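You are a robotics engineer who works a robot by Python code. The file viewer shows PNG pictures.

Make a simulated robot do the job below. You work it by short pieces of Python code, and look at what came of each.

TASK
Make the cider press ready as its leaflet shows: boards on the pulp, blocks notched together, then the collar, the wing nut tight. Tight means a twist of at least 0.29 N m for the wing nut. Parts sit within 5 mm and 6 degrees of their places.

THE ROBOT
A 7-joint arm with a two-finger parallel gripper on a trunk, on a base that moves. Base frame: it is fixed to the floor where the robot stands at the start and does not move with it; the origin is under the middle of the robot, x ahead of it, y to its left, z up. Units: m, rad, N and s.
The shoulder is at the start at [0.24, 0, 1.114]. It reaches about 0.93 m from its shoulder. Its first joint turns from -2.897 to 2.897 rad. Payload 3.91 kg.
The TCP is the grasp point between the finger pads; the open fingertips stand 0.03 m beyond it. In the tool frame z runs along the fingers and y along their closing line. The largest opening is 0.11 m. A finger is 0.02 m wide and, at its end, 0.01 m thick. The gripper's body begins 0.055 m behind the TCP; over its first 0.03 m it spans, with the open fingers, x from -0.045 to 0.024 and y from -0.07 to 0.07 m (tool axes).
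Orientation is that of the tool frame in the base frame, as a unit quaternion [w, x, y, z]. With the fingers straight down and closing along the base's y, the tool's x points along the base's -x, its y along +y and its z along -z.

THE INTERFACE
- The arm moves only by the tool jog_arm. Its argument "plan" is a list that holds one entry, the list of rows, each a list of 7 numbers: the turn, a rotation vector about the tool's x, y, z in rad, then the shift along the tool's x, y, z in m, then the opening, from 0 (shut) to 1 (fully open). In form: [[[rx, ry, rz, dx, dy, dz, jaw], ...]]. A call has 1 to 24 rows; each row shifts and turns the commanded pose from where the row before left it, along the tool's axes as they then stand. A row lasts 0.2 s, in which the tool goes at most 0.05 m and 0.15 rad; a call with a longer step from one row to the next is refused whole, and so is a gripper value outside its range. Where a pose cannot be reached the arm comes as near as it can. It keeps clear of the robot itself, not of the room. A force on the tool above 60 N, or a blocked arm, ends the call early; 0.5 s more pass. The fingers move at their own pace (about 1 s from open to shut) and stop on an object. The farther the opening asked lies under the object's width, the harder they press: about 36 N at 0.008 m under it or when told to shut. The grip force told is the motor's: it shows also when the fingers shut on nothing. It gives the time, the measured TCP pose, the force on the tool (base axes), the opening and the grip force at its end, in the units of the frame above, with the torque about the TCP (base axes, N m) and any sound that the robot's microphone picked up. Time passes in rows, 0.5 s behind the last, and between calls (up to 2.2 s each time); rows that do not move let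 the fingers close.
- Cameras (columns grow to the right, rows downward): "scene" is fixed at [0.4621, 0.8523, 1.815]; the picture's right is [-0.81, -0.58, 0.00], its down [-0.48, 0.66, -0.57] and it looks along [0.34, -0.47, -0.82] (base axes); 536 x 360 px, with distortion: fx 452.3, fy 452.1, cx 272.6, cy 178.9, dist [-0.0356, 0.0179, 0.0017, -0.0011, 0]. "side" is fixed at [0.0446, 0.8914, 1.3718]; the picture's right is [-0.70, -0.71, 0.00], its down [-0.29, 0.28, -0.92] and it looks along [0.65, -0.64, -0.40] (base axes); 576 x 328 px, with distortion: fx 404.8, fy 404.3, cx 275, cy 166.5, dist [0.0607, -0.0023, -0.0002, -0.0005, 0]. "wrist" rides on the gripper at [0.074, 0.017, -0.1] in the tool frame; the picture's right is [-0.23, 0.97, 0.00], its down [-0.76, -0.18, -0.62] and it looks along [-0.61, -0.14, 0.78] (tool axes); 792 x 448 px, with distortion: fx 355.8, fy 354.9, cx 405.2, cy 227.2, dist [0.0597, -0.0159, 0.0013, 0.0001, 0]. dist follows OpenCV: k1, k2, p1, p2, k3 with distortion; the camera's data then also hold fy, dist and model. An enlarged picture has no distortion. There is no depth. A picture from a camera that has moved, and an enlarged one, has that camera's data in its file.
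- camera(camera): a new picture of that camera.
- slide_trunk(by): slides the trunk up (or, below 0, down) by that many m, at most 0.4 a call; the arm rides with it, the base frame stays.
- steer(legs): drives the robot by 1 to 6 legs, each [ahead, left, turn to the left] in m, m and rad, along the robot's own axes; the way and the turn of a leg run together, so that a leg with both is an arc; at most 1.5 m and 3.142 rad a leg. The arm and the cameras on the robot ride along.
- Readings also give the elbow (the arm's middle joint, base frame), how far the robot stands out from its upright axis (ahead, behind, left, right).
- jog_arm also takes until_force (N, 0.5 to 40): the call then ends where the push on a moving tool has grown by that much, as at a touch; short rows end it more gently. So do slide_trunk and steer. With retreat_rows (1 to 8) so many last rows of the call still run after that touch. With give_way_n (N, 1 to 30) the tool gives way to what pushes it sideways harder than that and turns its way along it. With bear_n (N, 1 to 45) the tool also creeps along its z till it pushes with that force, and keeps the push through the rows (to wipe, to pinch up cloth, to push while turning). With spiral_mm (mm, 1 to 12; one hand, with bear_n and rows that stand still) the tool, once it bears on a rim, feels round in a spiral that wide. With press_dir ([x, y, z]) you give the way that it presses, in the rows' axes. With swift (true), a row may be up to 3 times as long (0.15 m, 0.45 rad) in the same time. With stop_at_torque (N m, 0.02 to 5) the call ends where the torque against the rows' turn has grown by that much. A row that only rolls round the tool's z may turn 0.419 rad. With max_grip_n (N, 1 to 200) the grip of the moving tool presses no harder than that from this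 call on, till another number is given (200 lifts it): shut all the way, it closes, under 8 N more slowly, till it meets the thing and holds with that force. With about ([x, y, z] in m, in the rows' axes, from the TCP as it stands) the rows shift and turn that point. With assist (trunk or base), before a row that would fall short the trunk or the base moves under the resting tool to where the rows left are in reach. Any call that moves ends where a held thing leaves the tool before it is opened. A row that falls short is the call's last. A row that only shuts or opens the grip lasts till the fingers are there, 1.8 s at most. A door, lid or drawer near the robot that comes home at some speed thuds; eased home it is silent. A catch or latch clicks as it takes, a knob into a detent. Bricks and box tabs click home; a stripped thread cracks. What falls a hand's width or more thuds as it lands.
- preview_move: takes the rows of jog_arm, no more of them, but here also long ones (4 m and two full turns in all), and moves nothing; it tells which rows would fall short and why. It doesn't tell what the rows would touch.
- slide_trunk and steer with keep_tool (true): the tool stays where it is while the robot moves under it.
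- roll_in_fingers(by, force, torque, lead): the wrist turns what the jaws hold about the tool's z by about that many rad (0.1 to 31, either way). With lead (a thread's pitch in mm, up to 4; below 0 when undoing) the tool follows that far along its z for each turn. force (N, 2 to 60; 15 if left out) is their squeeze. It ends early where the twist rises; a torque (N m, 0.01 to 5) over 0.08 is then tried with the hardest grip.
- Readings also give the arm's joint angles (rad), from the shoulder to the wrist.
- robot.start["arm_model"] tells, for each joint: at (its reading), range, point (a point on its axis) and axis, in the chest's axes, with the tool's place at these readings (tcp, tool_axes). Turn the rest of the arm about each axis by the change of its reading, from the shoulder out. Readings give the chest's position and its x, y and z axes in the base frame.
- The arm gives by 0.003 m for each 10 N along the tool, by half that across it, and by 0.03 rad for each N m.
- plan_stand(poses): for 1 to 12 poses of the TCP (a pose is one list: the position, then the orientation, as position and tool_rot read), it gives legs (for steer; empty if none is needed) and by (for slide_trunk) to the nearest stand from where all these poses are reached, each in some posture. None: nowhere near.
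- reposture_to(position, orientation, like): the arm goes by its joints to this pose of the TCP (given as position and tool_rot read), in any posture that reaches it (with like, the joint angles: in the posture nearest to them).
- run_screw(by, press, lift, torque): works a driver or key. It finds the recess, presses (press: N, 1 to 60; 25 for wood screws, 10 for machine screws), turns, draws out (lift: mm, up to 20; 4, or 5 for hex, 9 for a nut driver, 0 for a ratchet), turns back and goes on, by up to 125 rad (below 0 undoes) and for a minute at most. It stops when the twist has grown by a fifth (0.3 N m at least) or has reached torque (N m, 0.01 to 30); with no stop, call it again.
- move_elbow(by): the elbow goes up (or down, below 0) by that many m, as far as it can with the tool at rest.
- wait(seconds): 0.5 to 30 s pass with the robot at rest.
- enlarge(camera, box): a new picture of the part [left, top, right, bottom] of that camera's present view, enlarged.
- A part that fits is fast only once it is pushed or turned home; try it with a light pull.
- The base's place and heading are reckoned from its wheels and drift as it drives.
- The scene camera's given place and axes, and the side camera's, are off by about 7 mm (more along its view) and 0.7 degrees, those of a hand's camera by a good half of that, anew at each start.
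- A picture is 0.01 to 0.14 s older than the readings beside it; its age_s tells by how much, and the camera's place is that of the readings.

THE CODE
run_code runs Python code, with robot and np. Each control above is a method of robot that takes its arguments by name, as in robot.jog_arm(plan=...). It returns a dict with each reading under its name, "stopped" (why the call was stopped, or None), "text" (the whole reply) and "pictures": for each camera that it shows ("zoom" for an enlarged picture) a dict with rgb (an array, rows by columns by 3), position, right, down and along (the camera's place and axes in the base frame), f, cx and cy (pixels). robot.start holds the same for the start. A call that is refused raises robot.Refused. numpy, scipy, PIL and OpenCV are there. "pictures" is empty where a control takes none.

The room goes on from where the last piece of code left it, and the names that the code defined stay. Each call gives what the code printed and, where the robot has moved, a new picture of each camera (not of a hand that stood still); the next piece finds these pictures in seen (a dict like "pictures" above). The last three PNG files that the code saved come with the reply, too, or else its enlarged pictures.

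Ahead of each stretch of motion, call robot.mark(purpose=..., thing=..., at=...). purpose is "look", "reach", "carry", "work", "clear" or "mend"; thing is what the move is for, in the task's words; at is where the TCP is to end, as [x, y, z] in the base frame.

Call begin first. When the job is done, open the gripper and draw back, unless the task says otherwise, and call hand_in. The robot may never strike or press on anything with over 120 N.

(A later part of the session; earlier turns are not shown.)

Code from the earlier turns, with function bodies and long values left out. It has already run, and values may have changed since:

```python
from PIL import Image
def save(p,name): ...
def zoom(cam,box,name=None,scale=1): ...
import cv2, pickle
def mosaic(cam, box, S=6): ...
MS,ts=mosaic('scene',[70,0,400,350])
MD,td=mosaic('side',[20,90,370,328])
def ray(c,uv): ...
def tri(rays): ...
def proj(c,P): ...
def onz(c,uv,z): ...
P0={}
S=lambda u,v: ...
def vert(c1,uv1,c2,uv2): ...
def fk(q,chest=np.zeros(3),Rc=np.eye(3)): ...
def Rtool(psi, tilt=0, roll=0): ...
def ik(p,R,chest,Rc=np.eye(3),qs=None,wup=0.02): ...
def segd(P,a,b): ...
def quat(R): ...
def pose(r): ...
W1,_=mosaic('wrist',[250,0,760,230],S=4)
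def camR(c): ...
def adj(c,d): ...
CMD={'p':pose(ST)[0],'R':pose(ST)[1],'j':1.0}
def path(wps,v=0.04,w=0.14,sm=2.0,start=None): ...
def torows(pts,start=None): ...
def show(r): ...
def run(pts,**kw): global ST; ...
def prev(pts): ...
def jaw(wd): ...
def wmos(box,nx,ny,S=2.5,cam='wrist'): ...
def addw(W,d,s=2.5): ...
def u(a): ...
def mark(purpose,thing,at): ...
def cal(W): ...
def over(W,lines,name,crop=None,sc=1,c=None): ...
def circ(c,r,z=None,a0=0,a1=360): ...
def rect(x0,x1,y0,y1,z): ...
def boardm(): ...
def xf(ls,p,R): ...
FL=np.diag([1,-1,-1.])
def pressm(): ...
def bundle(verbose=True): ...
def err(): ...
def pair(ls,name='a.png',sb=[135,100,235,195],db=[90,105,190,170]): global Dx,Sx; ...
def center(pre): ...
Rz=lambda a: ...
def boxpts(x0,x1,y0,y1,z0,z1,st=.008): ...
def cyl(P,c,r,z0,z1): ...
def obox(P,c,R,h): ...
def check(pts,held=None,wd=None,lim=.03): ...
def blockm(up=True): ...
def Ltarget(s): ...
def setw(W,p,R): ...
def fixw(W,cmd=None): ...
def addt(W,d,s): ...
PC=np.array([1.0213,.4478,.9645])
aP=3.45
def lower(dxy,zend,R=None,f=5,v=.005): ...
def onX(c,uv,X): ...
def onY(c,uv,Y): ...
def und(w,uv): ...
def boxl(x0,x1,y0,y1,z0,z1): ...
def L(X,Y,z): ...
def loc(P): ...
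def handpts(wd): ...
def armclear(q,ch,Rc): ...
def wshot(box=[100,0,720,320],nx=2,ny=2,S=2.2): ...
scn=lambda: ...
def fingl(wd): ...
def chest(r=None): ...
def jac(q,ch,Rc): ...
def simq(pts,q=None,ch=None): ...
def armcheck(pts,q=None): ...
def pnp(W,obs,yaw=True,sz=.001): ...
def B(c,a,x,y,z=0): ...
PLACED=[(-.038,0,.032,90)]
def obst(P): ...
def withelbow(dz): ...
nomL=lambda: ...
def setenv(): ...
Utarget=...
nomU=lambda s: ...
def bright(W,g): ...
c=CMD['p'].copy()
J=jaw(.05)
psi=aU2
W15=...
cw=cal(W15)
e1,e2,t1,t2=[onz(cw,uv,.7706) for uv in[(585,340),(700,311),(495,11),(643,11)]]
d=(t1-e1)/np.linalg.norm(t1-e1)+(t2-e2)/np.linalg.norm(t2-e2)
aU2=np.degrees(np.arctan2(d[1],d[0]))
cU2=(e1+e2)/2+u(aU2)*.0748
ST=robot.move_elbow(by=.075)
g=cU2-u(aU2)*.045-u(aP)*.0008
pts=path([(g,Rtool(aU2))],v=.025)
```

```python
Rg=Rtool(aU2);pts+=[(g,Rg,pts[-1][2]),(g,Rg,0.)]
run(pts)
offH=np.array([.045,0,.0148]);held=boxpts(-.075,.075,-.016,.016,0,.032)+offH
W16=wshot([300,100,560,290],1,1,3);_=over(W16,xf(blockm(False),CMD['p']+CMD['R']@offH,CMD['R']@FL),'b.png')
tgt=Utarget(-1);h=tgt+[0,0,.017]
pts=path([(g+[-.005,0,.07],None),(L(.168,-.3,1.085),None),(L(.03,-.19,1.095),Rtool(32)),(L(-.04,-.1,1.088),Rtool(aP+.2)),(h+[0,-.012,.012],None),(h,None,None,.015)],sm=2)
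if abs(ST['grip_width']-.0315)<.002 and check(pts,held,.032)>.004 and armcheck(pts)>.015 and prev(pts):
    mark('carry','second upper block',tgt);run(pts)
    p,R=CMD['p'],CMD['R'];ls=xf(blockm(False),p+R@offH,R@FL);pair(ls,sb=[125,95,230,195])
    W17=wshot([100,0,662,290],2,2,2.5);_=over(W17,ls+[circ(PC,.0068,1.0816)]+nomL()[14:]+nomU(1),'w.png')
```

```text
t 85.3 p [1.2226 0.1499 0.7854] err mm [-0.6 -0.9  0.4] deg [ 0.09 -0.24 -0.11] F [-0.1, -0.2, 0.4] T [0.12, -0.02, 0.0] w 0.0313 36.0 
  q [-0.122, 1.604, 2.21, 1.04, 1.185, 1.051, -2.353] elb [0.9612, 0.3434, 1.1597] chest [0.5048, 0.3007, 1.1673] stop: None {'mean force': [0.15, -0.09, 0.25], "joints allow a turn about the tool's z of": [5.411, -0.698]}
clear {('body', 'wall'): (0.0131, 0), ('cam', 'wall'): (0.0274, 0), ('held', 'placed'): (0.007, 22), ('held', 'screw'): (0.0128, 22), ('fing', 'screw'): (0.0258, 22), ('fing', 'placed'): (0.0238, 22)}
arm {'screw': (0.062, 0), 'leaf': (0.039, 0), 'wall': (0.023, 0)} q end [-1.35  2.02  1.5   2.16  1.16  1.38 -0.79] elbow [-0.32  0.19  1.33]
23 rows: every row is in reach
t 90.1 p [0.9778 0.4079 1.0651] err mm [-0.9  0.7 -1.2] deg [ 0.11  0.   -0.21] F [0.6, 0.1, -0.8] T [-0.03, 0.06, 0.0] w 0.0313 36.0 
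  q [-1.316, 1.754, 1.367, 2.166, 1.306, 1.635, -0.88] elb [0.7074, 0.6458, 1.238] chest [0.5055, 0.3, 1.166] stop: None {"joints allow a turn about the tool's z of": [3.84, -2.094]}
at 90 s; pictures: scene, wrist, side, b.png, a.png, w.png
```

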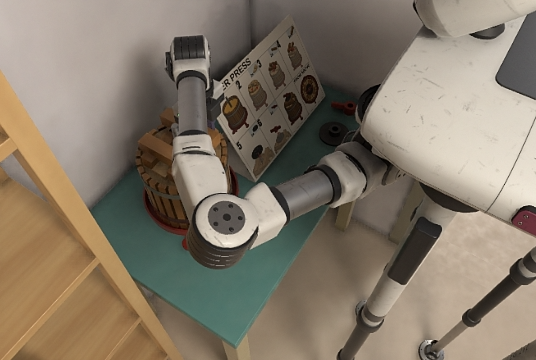

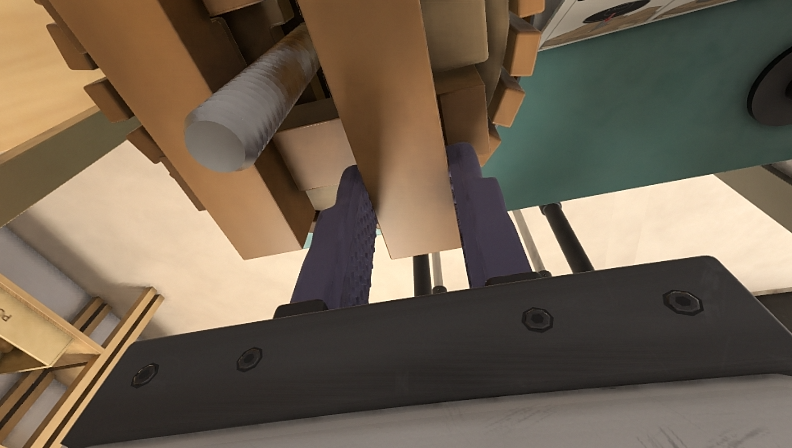

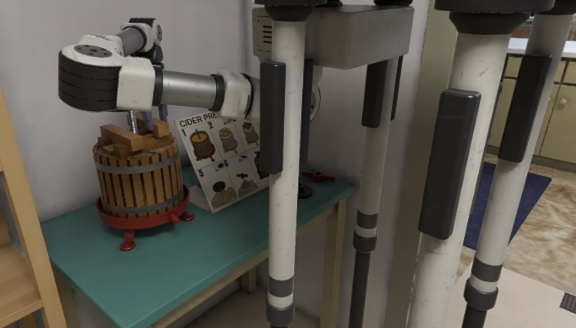

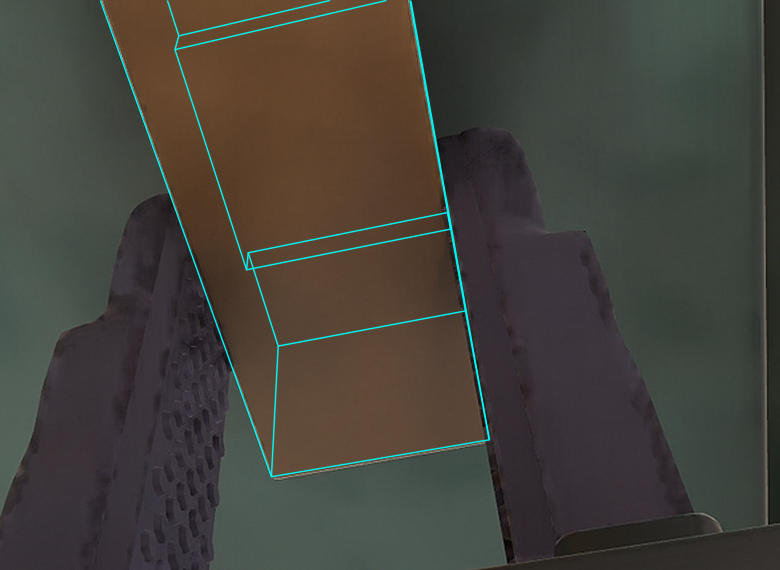

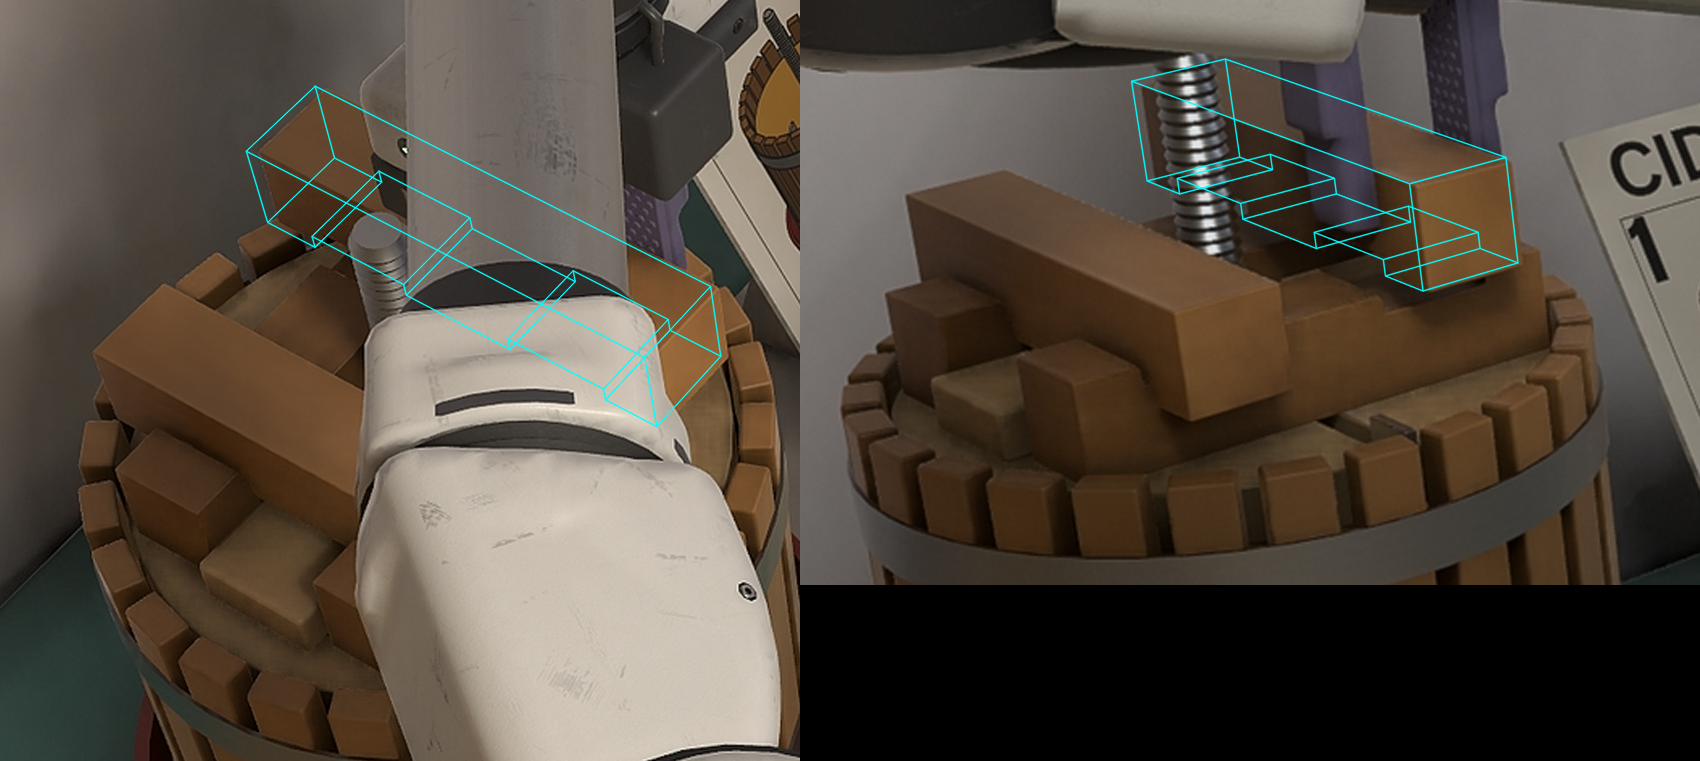

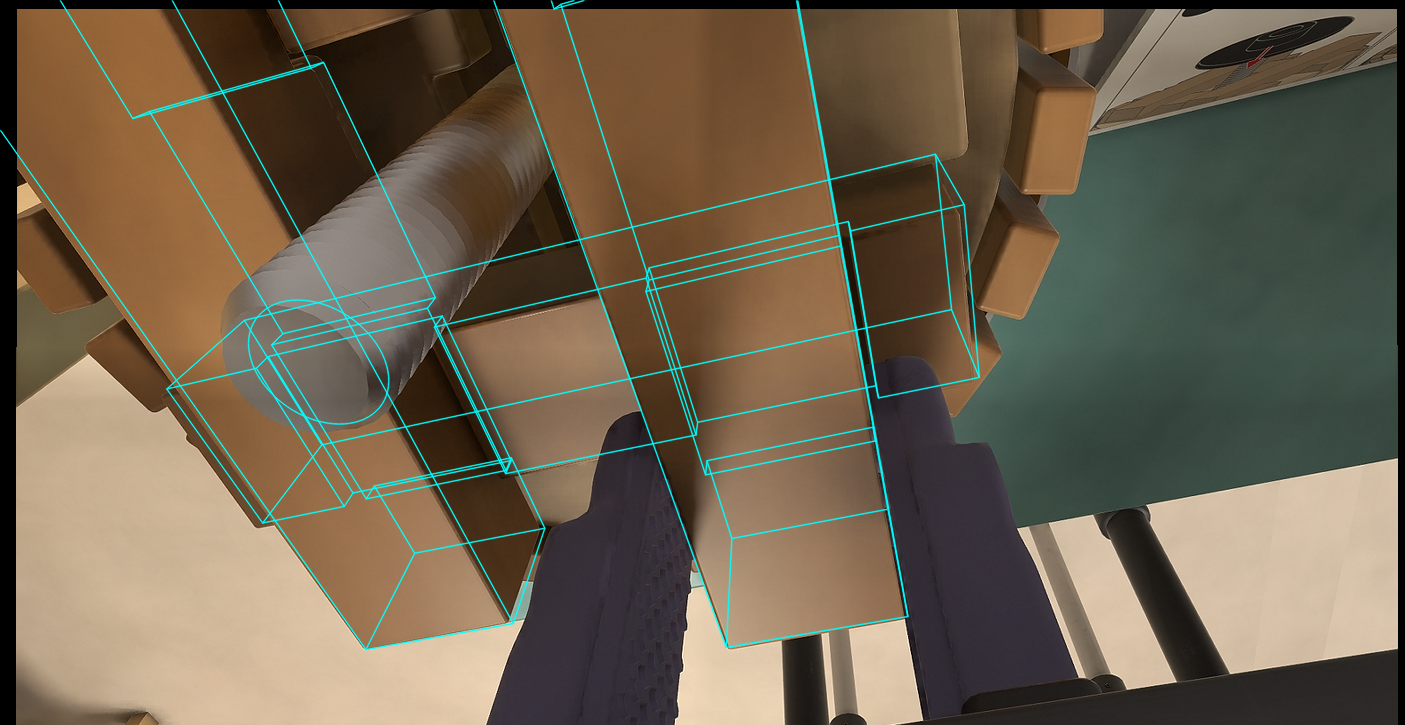

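```python
lower([.0004,.0008],tgt[2]-.005,Rtool(aP+.55));print(tgt)
pair(nomU(-1),sb=[125,95,230,195])
```

```text
t 92.0 p [0.979  0.4077 1.0483] err mm [-0.1 -0.3  4. ] deg [ 0.13 -0.34  0.24] F [0.6, 0.3, 0.4] T [-0.02, -0.02, -0.03] w 0.0313 36.0 
  q [-1.319, 1.737, 1.403, 2.176, 1.344, 1.609, -0.89] elb [0.7072, 0.645, 1.2304] chest [0.5054, 0.2999, 1.166] stop: stopped in row 6: the force on the tool changed by as much as was asked; the commanded pose now lies on the row's line, as far along as the tool got {"joints allow a turn about the tool's z of": [3.84, -2.094], 'stopped in row 6': "the force on the tool changed by as much as was asked; the commanded pose now lies on the row's line, as far along as the tool got"}
[0.9787 0.4072 1.0493]
at 92 s; pictures: scene, wrist, side, a.png
```

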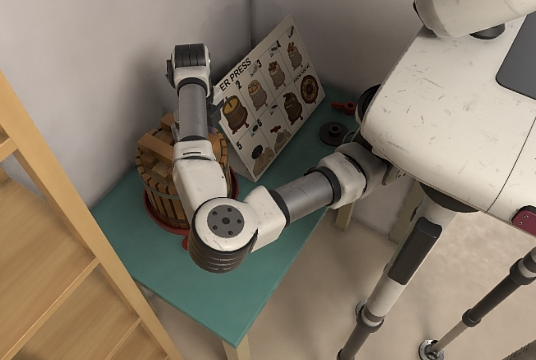

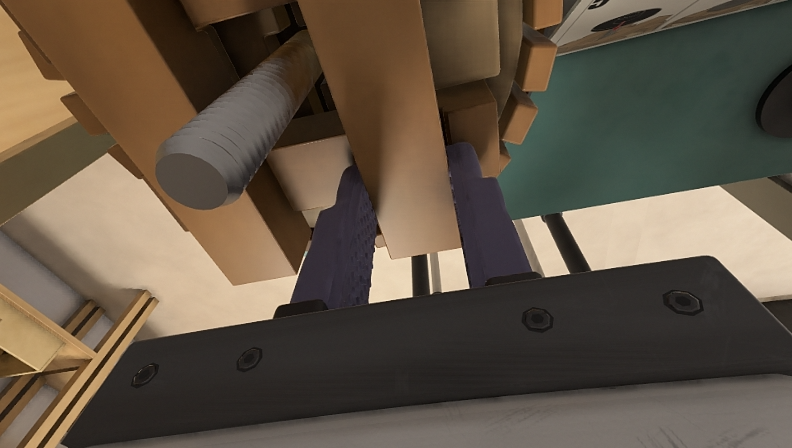

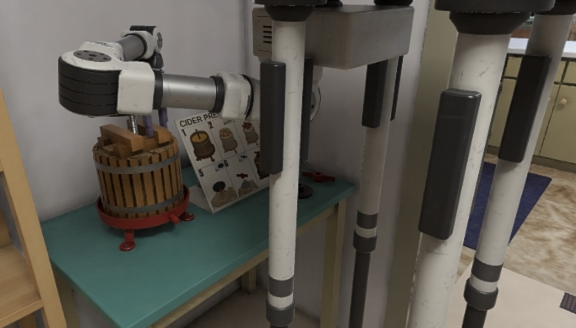

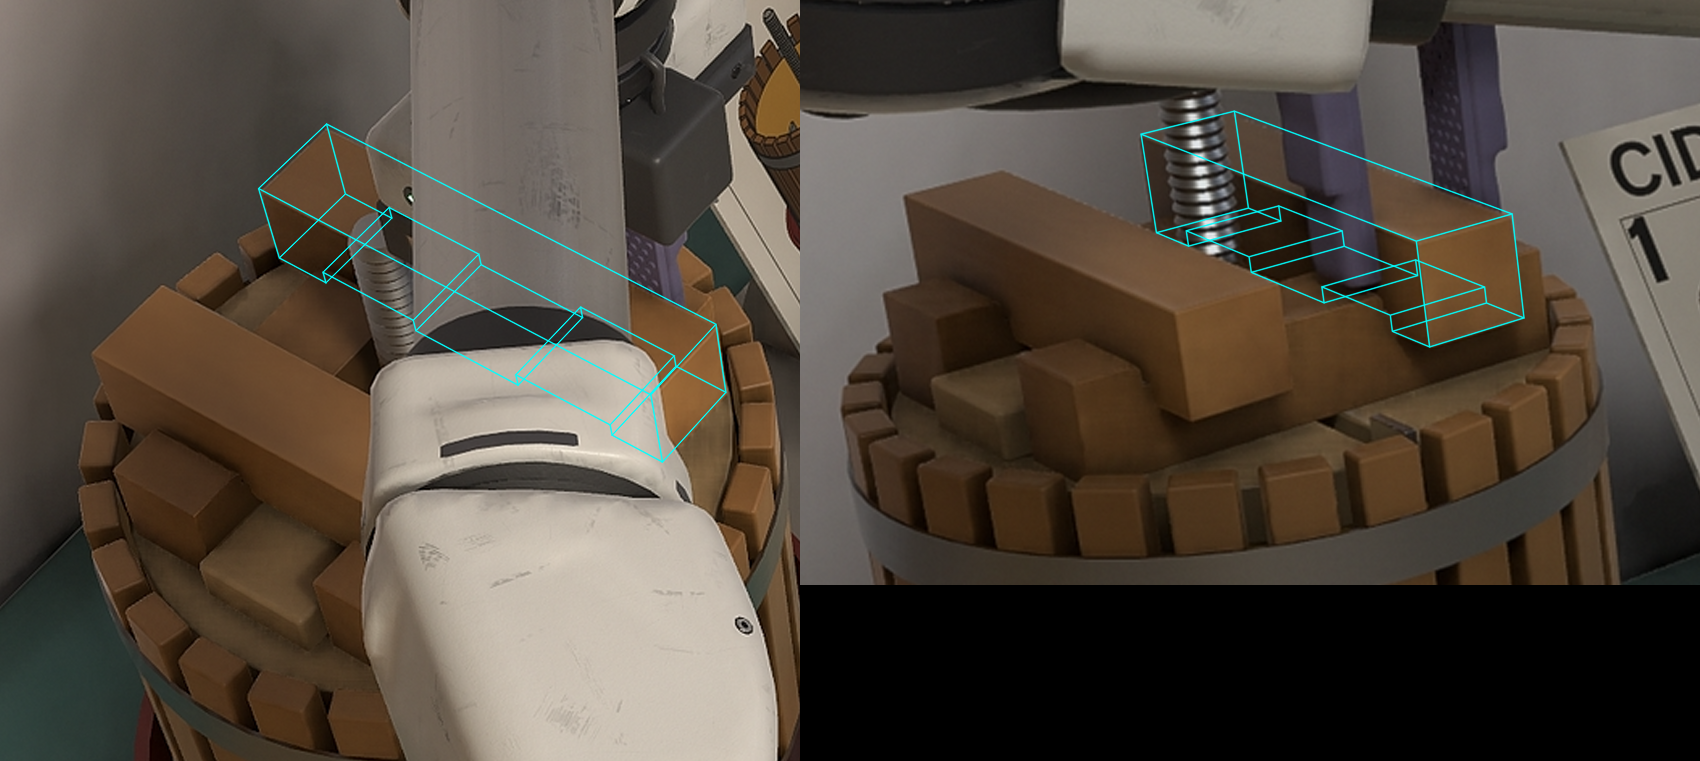

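```python
cC=P0['collar'].copy();cN=P0['nut'].copy();print(cC,cN,loc(cC),loc(cN))
def collarm():return [circ([0,0,0],.0095),circ([0,0,0],.017),circ([0,0,0],.017,-.02),circ([0,0,0],.046,-.02),circ([0,0,0],.046,-.026)]
def nutm():return [circ([0,0,0],.009),circ([0,0,0],.018),circ([0,0,0],.018,-.026)]+boxl(-.06,.06,-.005,.005,-.018,-.002)
w1,w2=onz(cal(W1),(196,545),.763),onz(cal(W1),(378,765),.763);d=w2-w1;aN=np.degrees(np.arctan2(d[1],d[0]));print(aN,np.linalg.norm(d))
ls=xf(collarm(),cC,np.eye(3))+xf(nutm(),cN,Rz(aN))
a=over(bright(MS,.7),ls,None,[1490,590,1840,910],2.5);b=over(bright(MD,.6),ls,None,[1545,420,1895,740],2.5)
Image.fromarray(np.concatenate([a,b],1)).save('a.png')
# thread pitch from the side picture
zz=np.arange(.975,1.075,.0001);uv=proj(cal(MD),np.c_[zz*0+PC[0]-.0065,zz*0+PC[1]+.003,zz]);v=cv2.remap(MD['rgb'].mean(2).astype(np.float32),uv[:,0].astype(np.float32),uv[:,1].astype(np.float32),cv2.INTER_LINEAR).ravel();v-=v.mean()
ps=np.arange(.003,.006,.00001);print('pitch',ps[np.argmax([abs((v*np.exp(2j*np.pi*zz/q)).sum()) for q in ps])])
```

```text
[ 0.8501 -0.0094  0.7661] [ 0.8624 -0.1243  0.7665] [-0.1984 -0.4461  0.7661] [-0.193  -0.5615  0.7665]
20.586102679775152 0.12263396849439323
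pitch 0.004000000000000003
at 92 s; pictures: a.png
```

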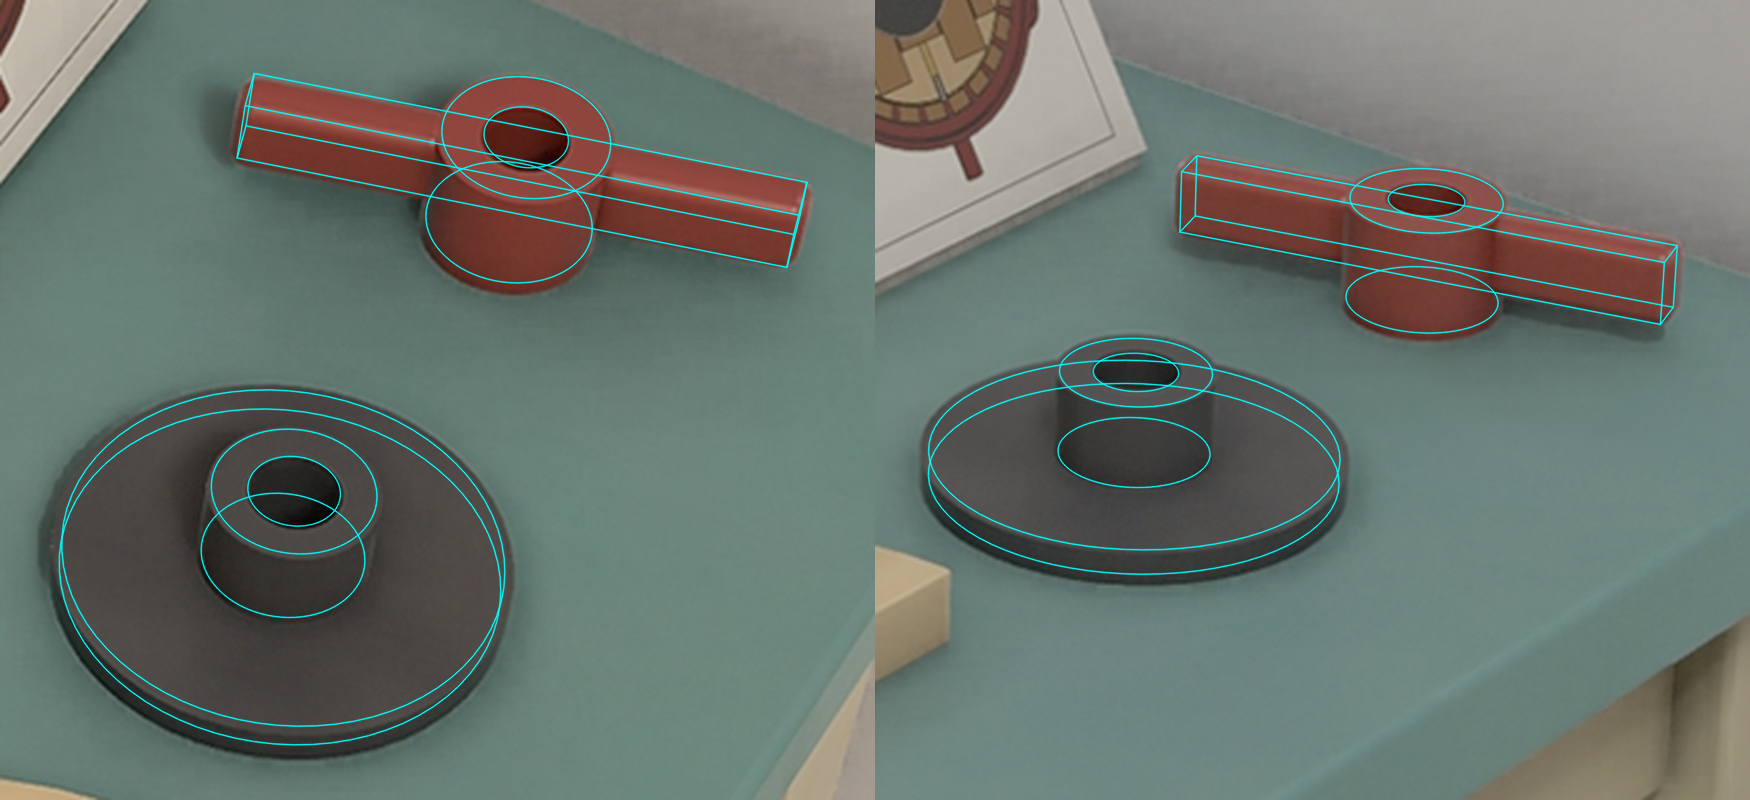

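```python
def collarm():return [circ([0,0,0],.01),circ([0,0,0],.018),circ([0,0,0],.018,-.02),circ([0,0,0],.048,-.02),circ([0,0,0],.048,-.028)]
def nutm():return [circ([0,0,0],.009),circ([0,0,0],.019),circ([0,0,0],.019,-.028)]+boxl(-.062,.062,-.005,.005,-.018,-.002)
cC[2]=cN[2]=.7666
PLACED.append((0,-.038,.054,0))
c=CMD['p'].copy();J=jaw(.05)
mark('clear','second upper block',c+[0,0,.05])
run([(c,CMD['R'],J)])
g=np.r_[cC[:2],.7812]
pts=path([(c+[0,0,.045],None,J,.03),(L(-.13,-.26,1.07),Rtool(-35),jaw(.06)),(np.r_[g[:2],.92],Rtool(-60)),(np.r_[g[:2],.84],None,None,.03)],sm=2)
armcheck(pts+[(g,Rtool(-60),J)],withelbow(-.06))
if check(pts[2:])>.005 and armcheck(pts)>.02 and prev(pts):
    mark('reach','collar',g);run(pts)
    W18=wshot([170,0,660,260],2,1,2.5);_=over(bright(W18,.7),xf(collarm(),cC,np.eye(3))+xf(nutm(),cN,Rz(aN)),'w.png')
    pair(nomU(-1)+nomU(1),sb=[125,95,230,195])
    armcheck(path([(g,None)],v=.02))
```

```text
t 92.8 p [0.979  0.4077 1.0483] err mm [-0.1 -0.3  0.5] deg [ 0.01 -0.34  0.24] F [0.6, 0.6, 0.1] T [-0.02, 0.0, -0.03] w 0.0504 0.1 
  q [-1.319, 1.737, 1.403, 2.176, 1.344, 1.609, -0.89] elb [0.7072, 0.645, 1.2304] chest [0.5055, 0.2999, 1.166] stop: None {'mean force': [0.21, -0.07, 0.3], "joints allow a turn about the tool's z of": [3.84, -2.094]}
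arm {'screw': (0.04, 12), 'placed': (0.002, 19), 'basket': (0.019, 19), 'leaf': (0.063, 19)} q end [-0.09  1.35  1.94  2.04  1.94  1.35 -0.92] elbow [-0.07 -0.12  1.08]
clear {('fing', 'screw'): (0.0267, 0), ('fing', 'placed'): (0.0039, 0)}
at 93 s; pictures: scene, wrist, side
```

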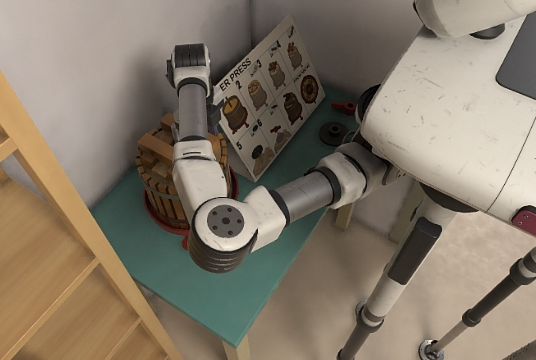

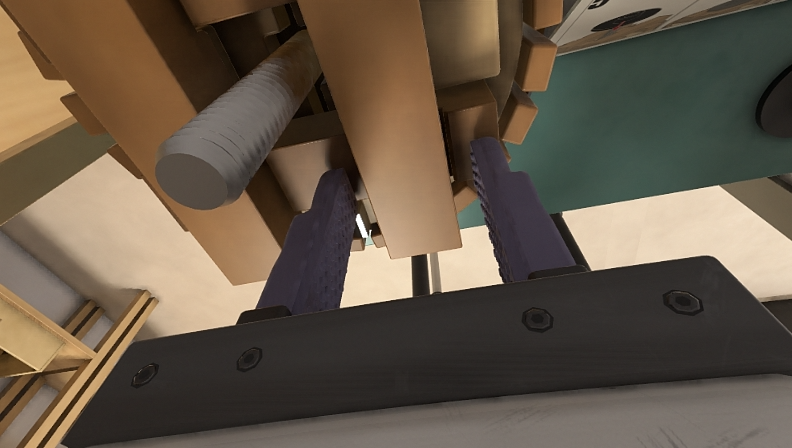

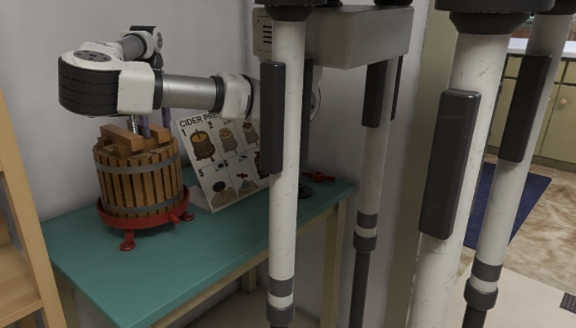

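```python
run(path([(c+[0,0,.04],None,J,.03)],sm=1.5))
mark('reach','collar',g)
p0=pose(ST)[0];ch0=chest()[0];ST=robot.steer(legs=[[-.12,0,0]]);CMD['p']=CMD['p']-u(3.2)*.12;show(ST);print(pose(ST)[0]-p0,chest()[0]-ch0)
pts=path([(L(-.19,-.36,1.03),Rtool(-35),jaw(.06)),(np.r_[g[:2],.92],Rtool(-45)),(np.r_[g[:2],.84],None,None,.03)],sm=2)
armcheck(pts+[(g,Rtool(-45),J)],withelbow(-.06))
if not ST['stopped'] and check(pts)>.005 and armcheck(pts)>.02 and prev(pts):
    run(pts)
    W18=wshot([170,0,660,260],2,1,2.5);_=over(bright(W18,.7),xf(collarm(),cC,np.eye(3))+xf(nutm(),cN,Rz(aN)),'w.png')
    pair(nomU(-1)+nomU(1),sb=[125,95,230,195])
    armcheck(path([(g,None)],v=.02))
```

```text
t 93.8 p [0.979  0.4094 1.0873] err mm [-0.1  1.4 -0.5] deg [ 0.01 -0.34  0.13] F [0.3, -1.0, -0.1] T [-0.02, -0.01, -0.01] w 0.0504 0.0 
  q [-1.321, 1.784, 1.321, 2.142, 1.262, 1.656, -0.874] elb [0.704, 0.6411, 1.2504] chest [0.5055, 0.2999, 1.166] stop: None {"joints allow a turn about the tool's z of": [3.84, -1.745]}
t 95.3 p [0.8588 0.4033 1.0883] err mm [-0.5  2.   0.5] deg [ 0.01 -0.34  0.36] F [-0.7, -0.7, -0.1] T [-0.01, -0.01, 0.0] w 0.0504 0.1 
  q [-1.321, 1.782, 1.323, 2.142, 1.262, 1.656, -0.874] elb [0.5845, 0.6356, 1.2467] chest [0.3844, 0.294, 1.1662] stop: None {}
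[-0.1202 -0.0061  0.001 ] [-0.1211 -0.0059  0.0002]
arm {'placed': (0.05, 17), 'basket': (0.054, 17)} q end [-0.16  1.32  1.83  1.76  1.88  1.37 -0.82] elbow [-0.2  -0.09  1.07]
clear {}
arm {} q end [-0.14  1.53  1.85  1.83  1.69  1.31 -0.87] elbow [-0.18 -0.1   1.14]
17 rows: every row is in reach
t 99.1 p [ 0.8517 -0.0074  0.8386] err mm [ 1.6  2.  -1.4] deg [ 0.27 -0.24  0.18] F [-0.1, -0.5, -0.1] T [0.01, 0.0, 0.04] w 0.0601 0.0 
  q [-0.145, 1.534, 1.861, 1.829, 1.684, 1.306, -0.864] elb [0.8419, 0.3389, 1.1415] chest [0.3843, 0.2941, 1.1664] stop: None {"joints allow a turn about the tool's z of": [3.84, -2.094]}
arm {'placed': (0.067, 4)} q end [-0.12  1.45  1.94  1.76  1.77  1.24 -0.86] elbow [-0.19 -0.11  1.11]
at 99 s; pictures: scene, wrist, side, w.png, a.png
```

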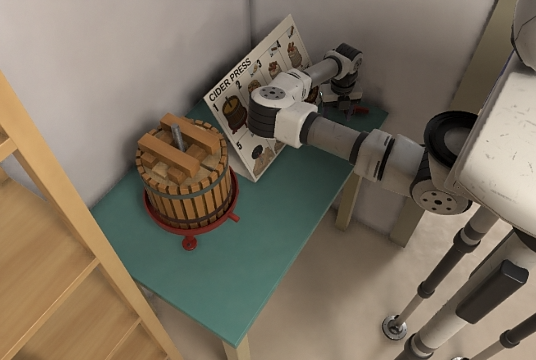

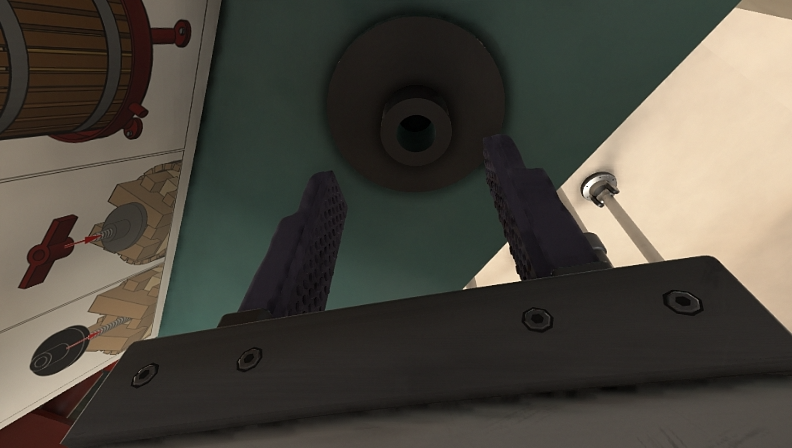

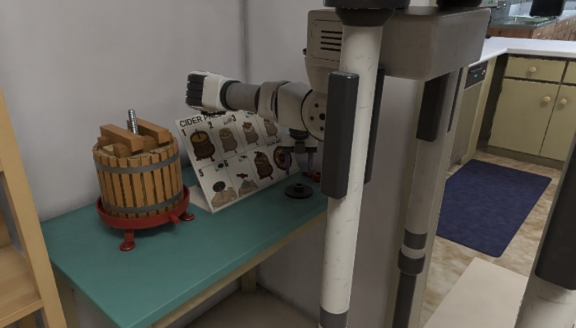

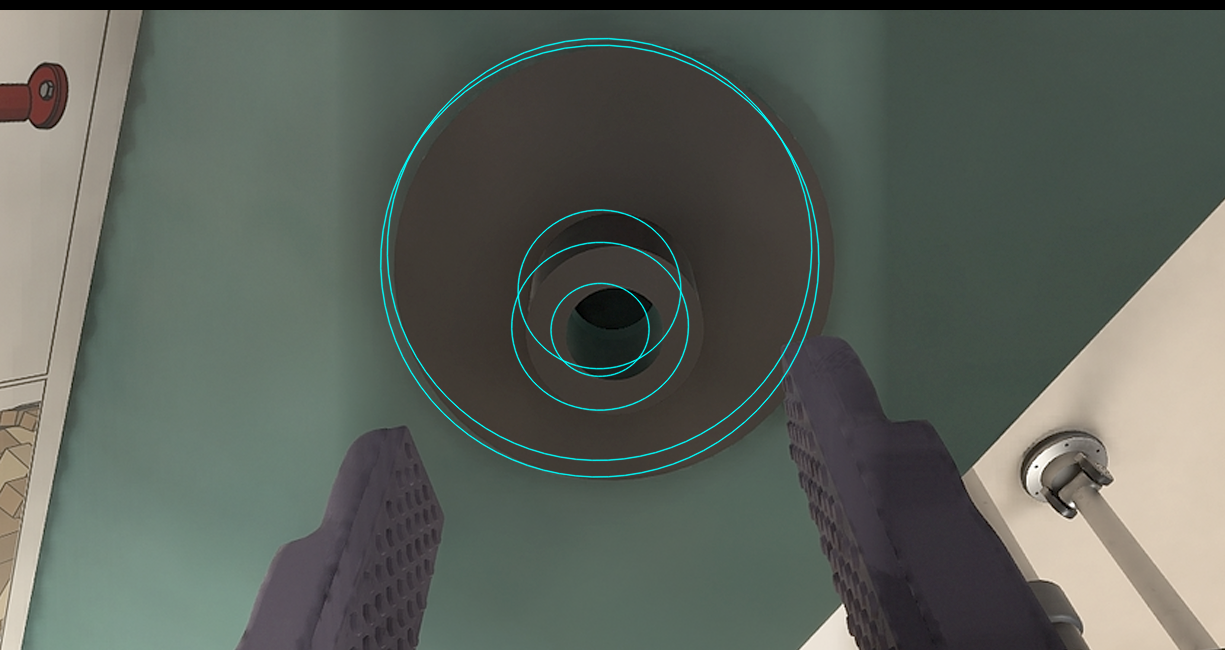

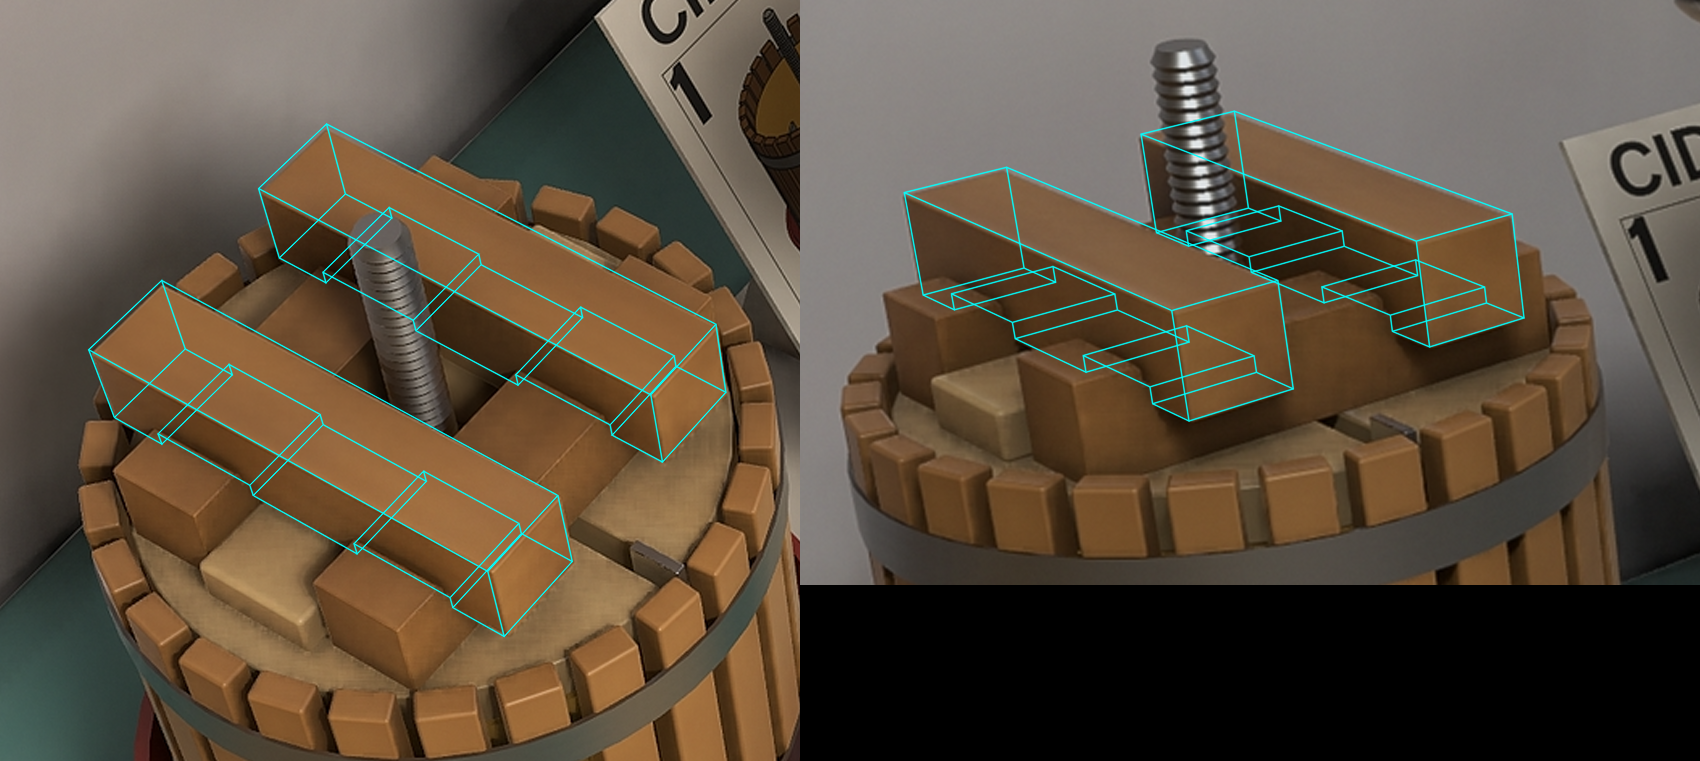

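```python
gC=onz(cal(W18),(614,334),.7666);print(gC-cC)
g=np.r_[gC[:2],.7815]
pts=path([(g+[0,0,.03],None),(g,None)],v=.02);pts+=[(g,CMD['R'],pts[-1][2]),(g,CMD['R'],0.)];run(pts)
offH=np.array([0,0,.0149])
W19=wshot([270,40,560,290],1,2,3.5);_=over(bright(W19,.6),xf(collarm(),CMD['p']+CMD['R']@offH,CMD['R']@FL),'w.png')
```

```text
[-0.0029 -0.001   0.    ]
t 101.5 p [ 0.8482 -0.0071  0.7789] err mm [ 1.   3.4 -2.6] deg [ 0.27 -0.24  0.08] F [0.3, -0.9, 0.9] T [0.24, -0.07, 0.02] w 0.0355 35.9 
  q [-0.12, 1.456, 1.946, 1.773, 1.772, 1.234, -0.866] elb [0.8416, 0.3321, 1.1119] chest [0.3843, 0.294, 1.1664] stop: None {'mean force': [-0.22, 0.02, 0.11], "joints allow a turn about the tool's z of": [3.84, -2.618]}
at 102 s; pictures: scene, wrist, side, w.png
```

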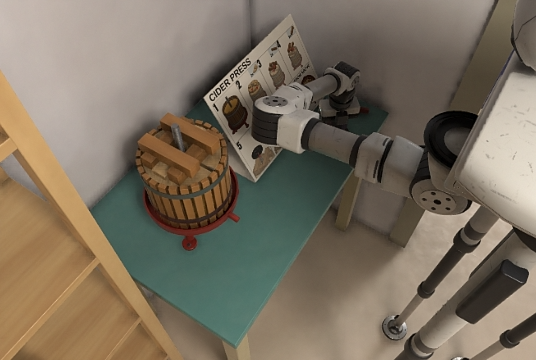

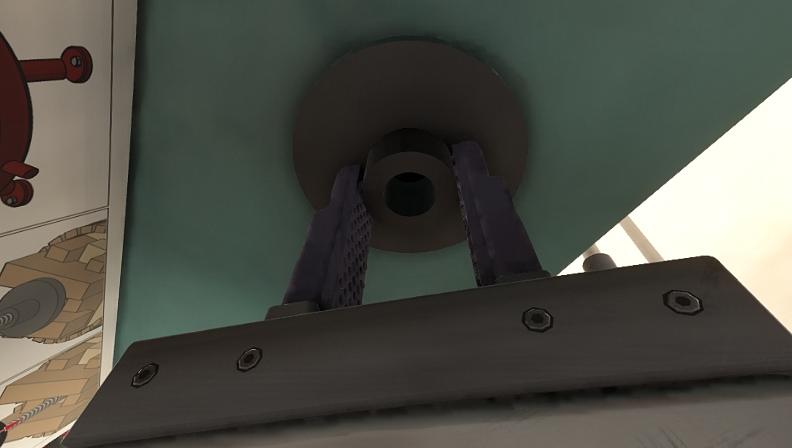

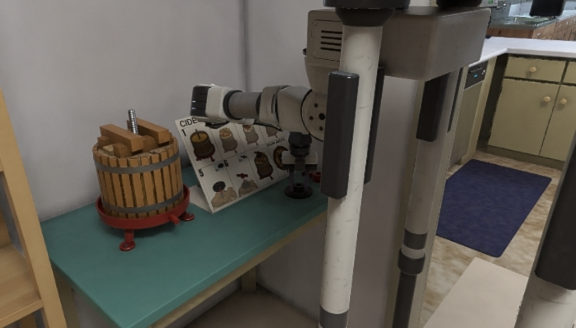

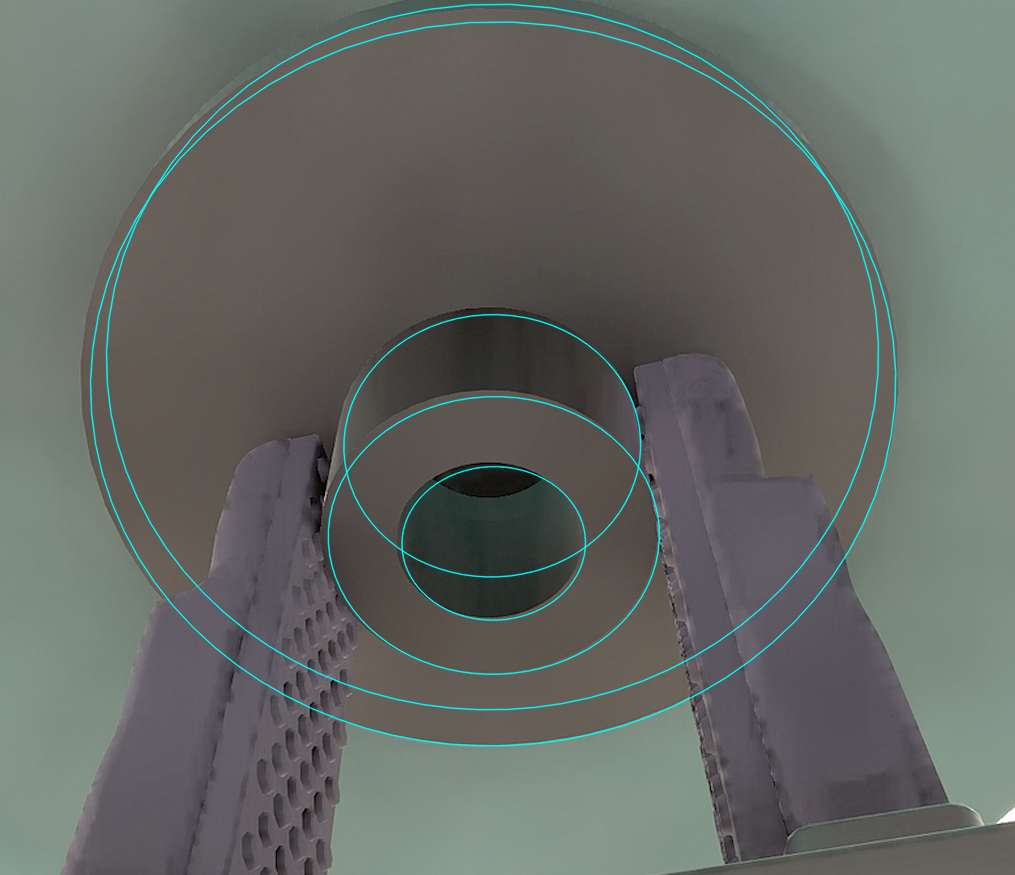

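```python
offH=np.array([.001,0,.0137]);held=np.concatenate(xf(collarm(),offH,FL))
Rh=Rtool(-25);h=np.r_[PC[:2],1.132]-Rh@[offH[0],0,0]+[0,-.001,0]
pts=path([(g+[0,0,.08],None),(L(-.15,-.3,1.12),Rtool(-35)),(L(-.02,-.04,1.15),Rh),(h+[0,0,.01],None,None,.025),(h,None,None,.012)],sm=2)
if check(pts,held,.036)>.004 and armcheck(pts)>.02 and prev(pts):
    mark('carry','collar',np.r_[PC[:2],1.076]);run(pts)
    ls=xf(collarm(),CMD['p']+CMD['R']@offH,CMD['R']@FL);pair(ls+[circ(PC,.0068,1.0816)],sb=[125,85,230,185],db=[90,80,190,150])
    W20=wshot([130,0,700,290],2,2,2.5);_=over(bright(W20,.7),ls+nomU(1)[:2]+nomU(-1)[:2],'w.png')
```

```text
clear {('held', 'screw'): (0.0191, 21), ('fing', 'screw'): (0.0225, 21)}
arm {} q end [-0.97  1.8   1.38  1.47  1.36  1.78 -0.05] elbow [-0.32  0.15  1.26]
22 rows: every row is in reach
t 106.4 p [1.0197 0.4497 1.1299] err mm [-0.7  2.5 -2.1] deg [-0.02 -0.11  0.18] F [-0.9, 0.0, -4.3] T [-0.01, -0.01, 0.02] w 0.0355 36.0 
  q [-0.976, 1.799, 1.377, 1.473, 1.358, 1.777, -0.051] elb [0.6891, 0.5806, 1.2552] chest [0.3846, 0.2941, 1.1667] stop: None {"joints allow a turn about the tool's z of": [2.967, -2.967]}
at 106 s; pictures: scene, wrist, side, a.png, w.png
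```

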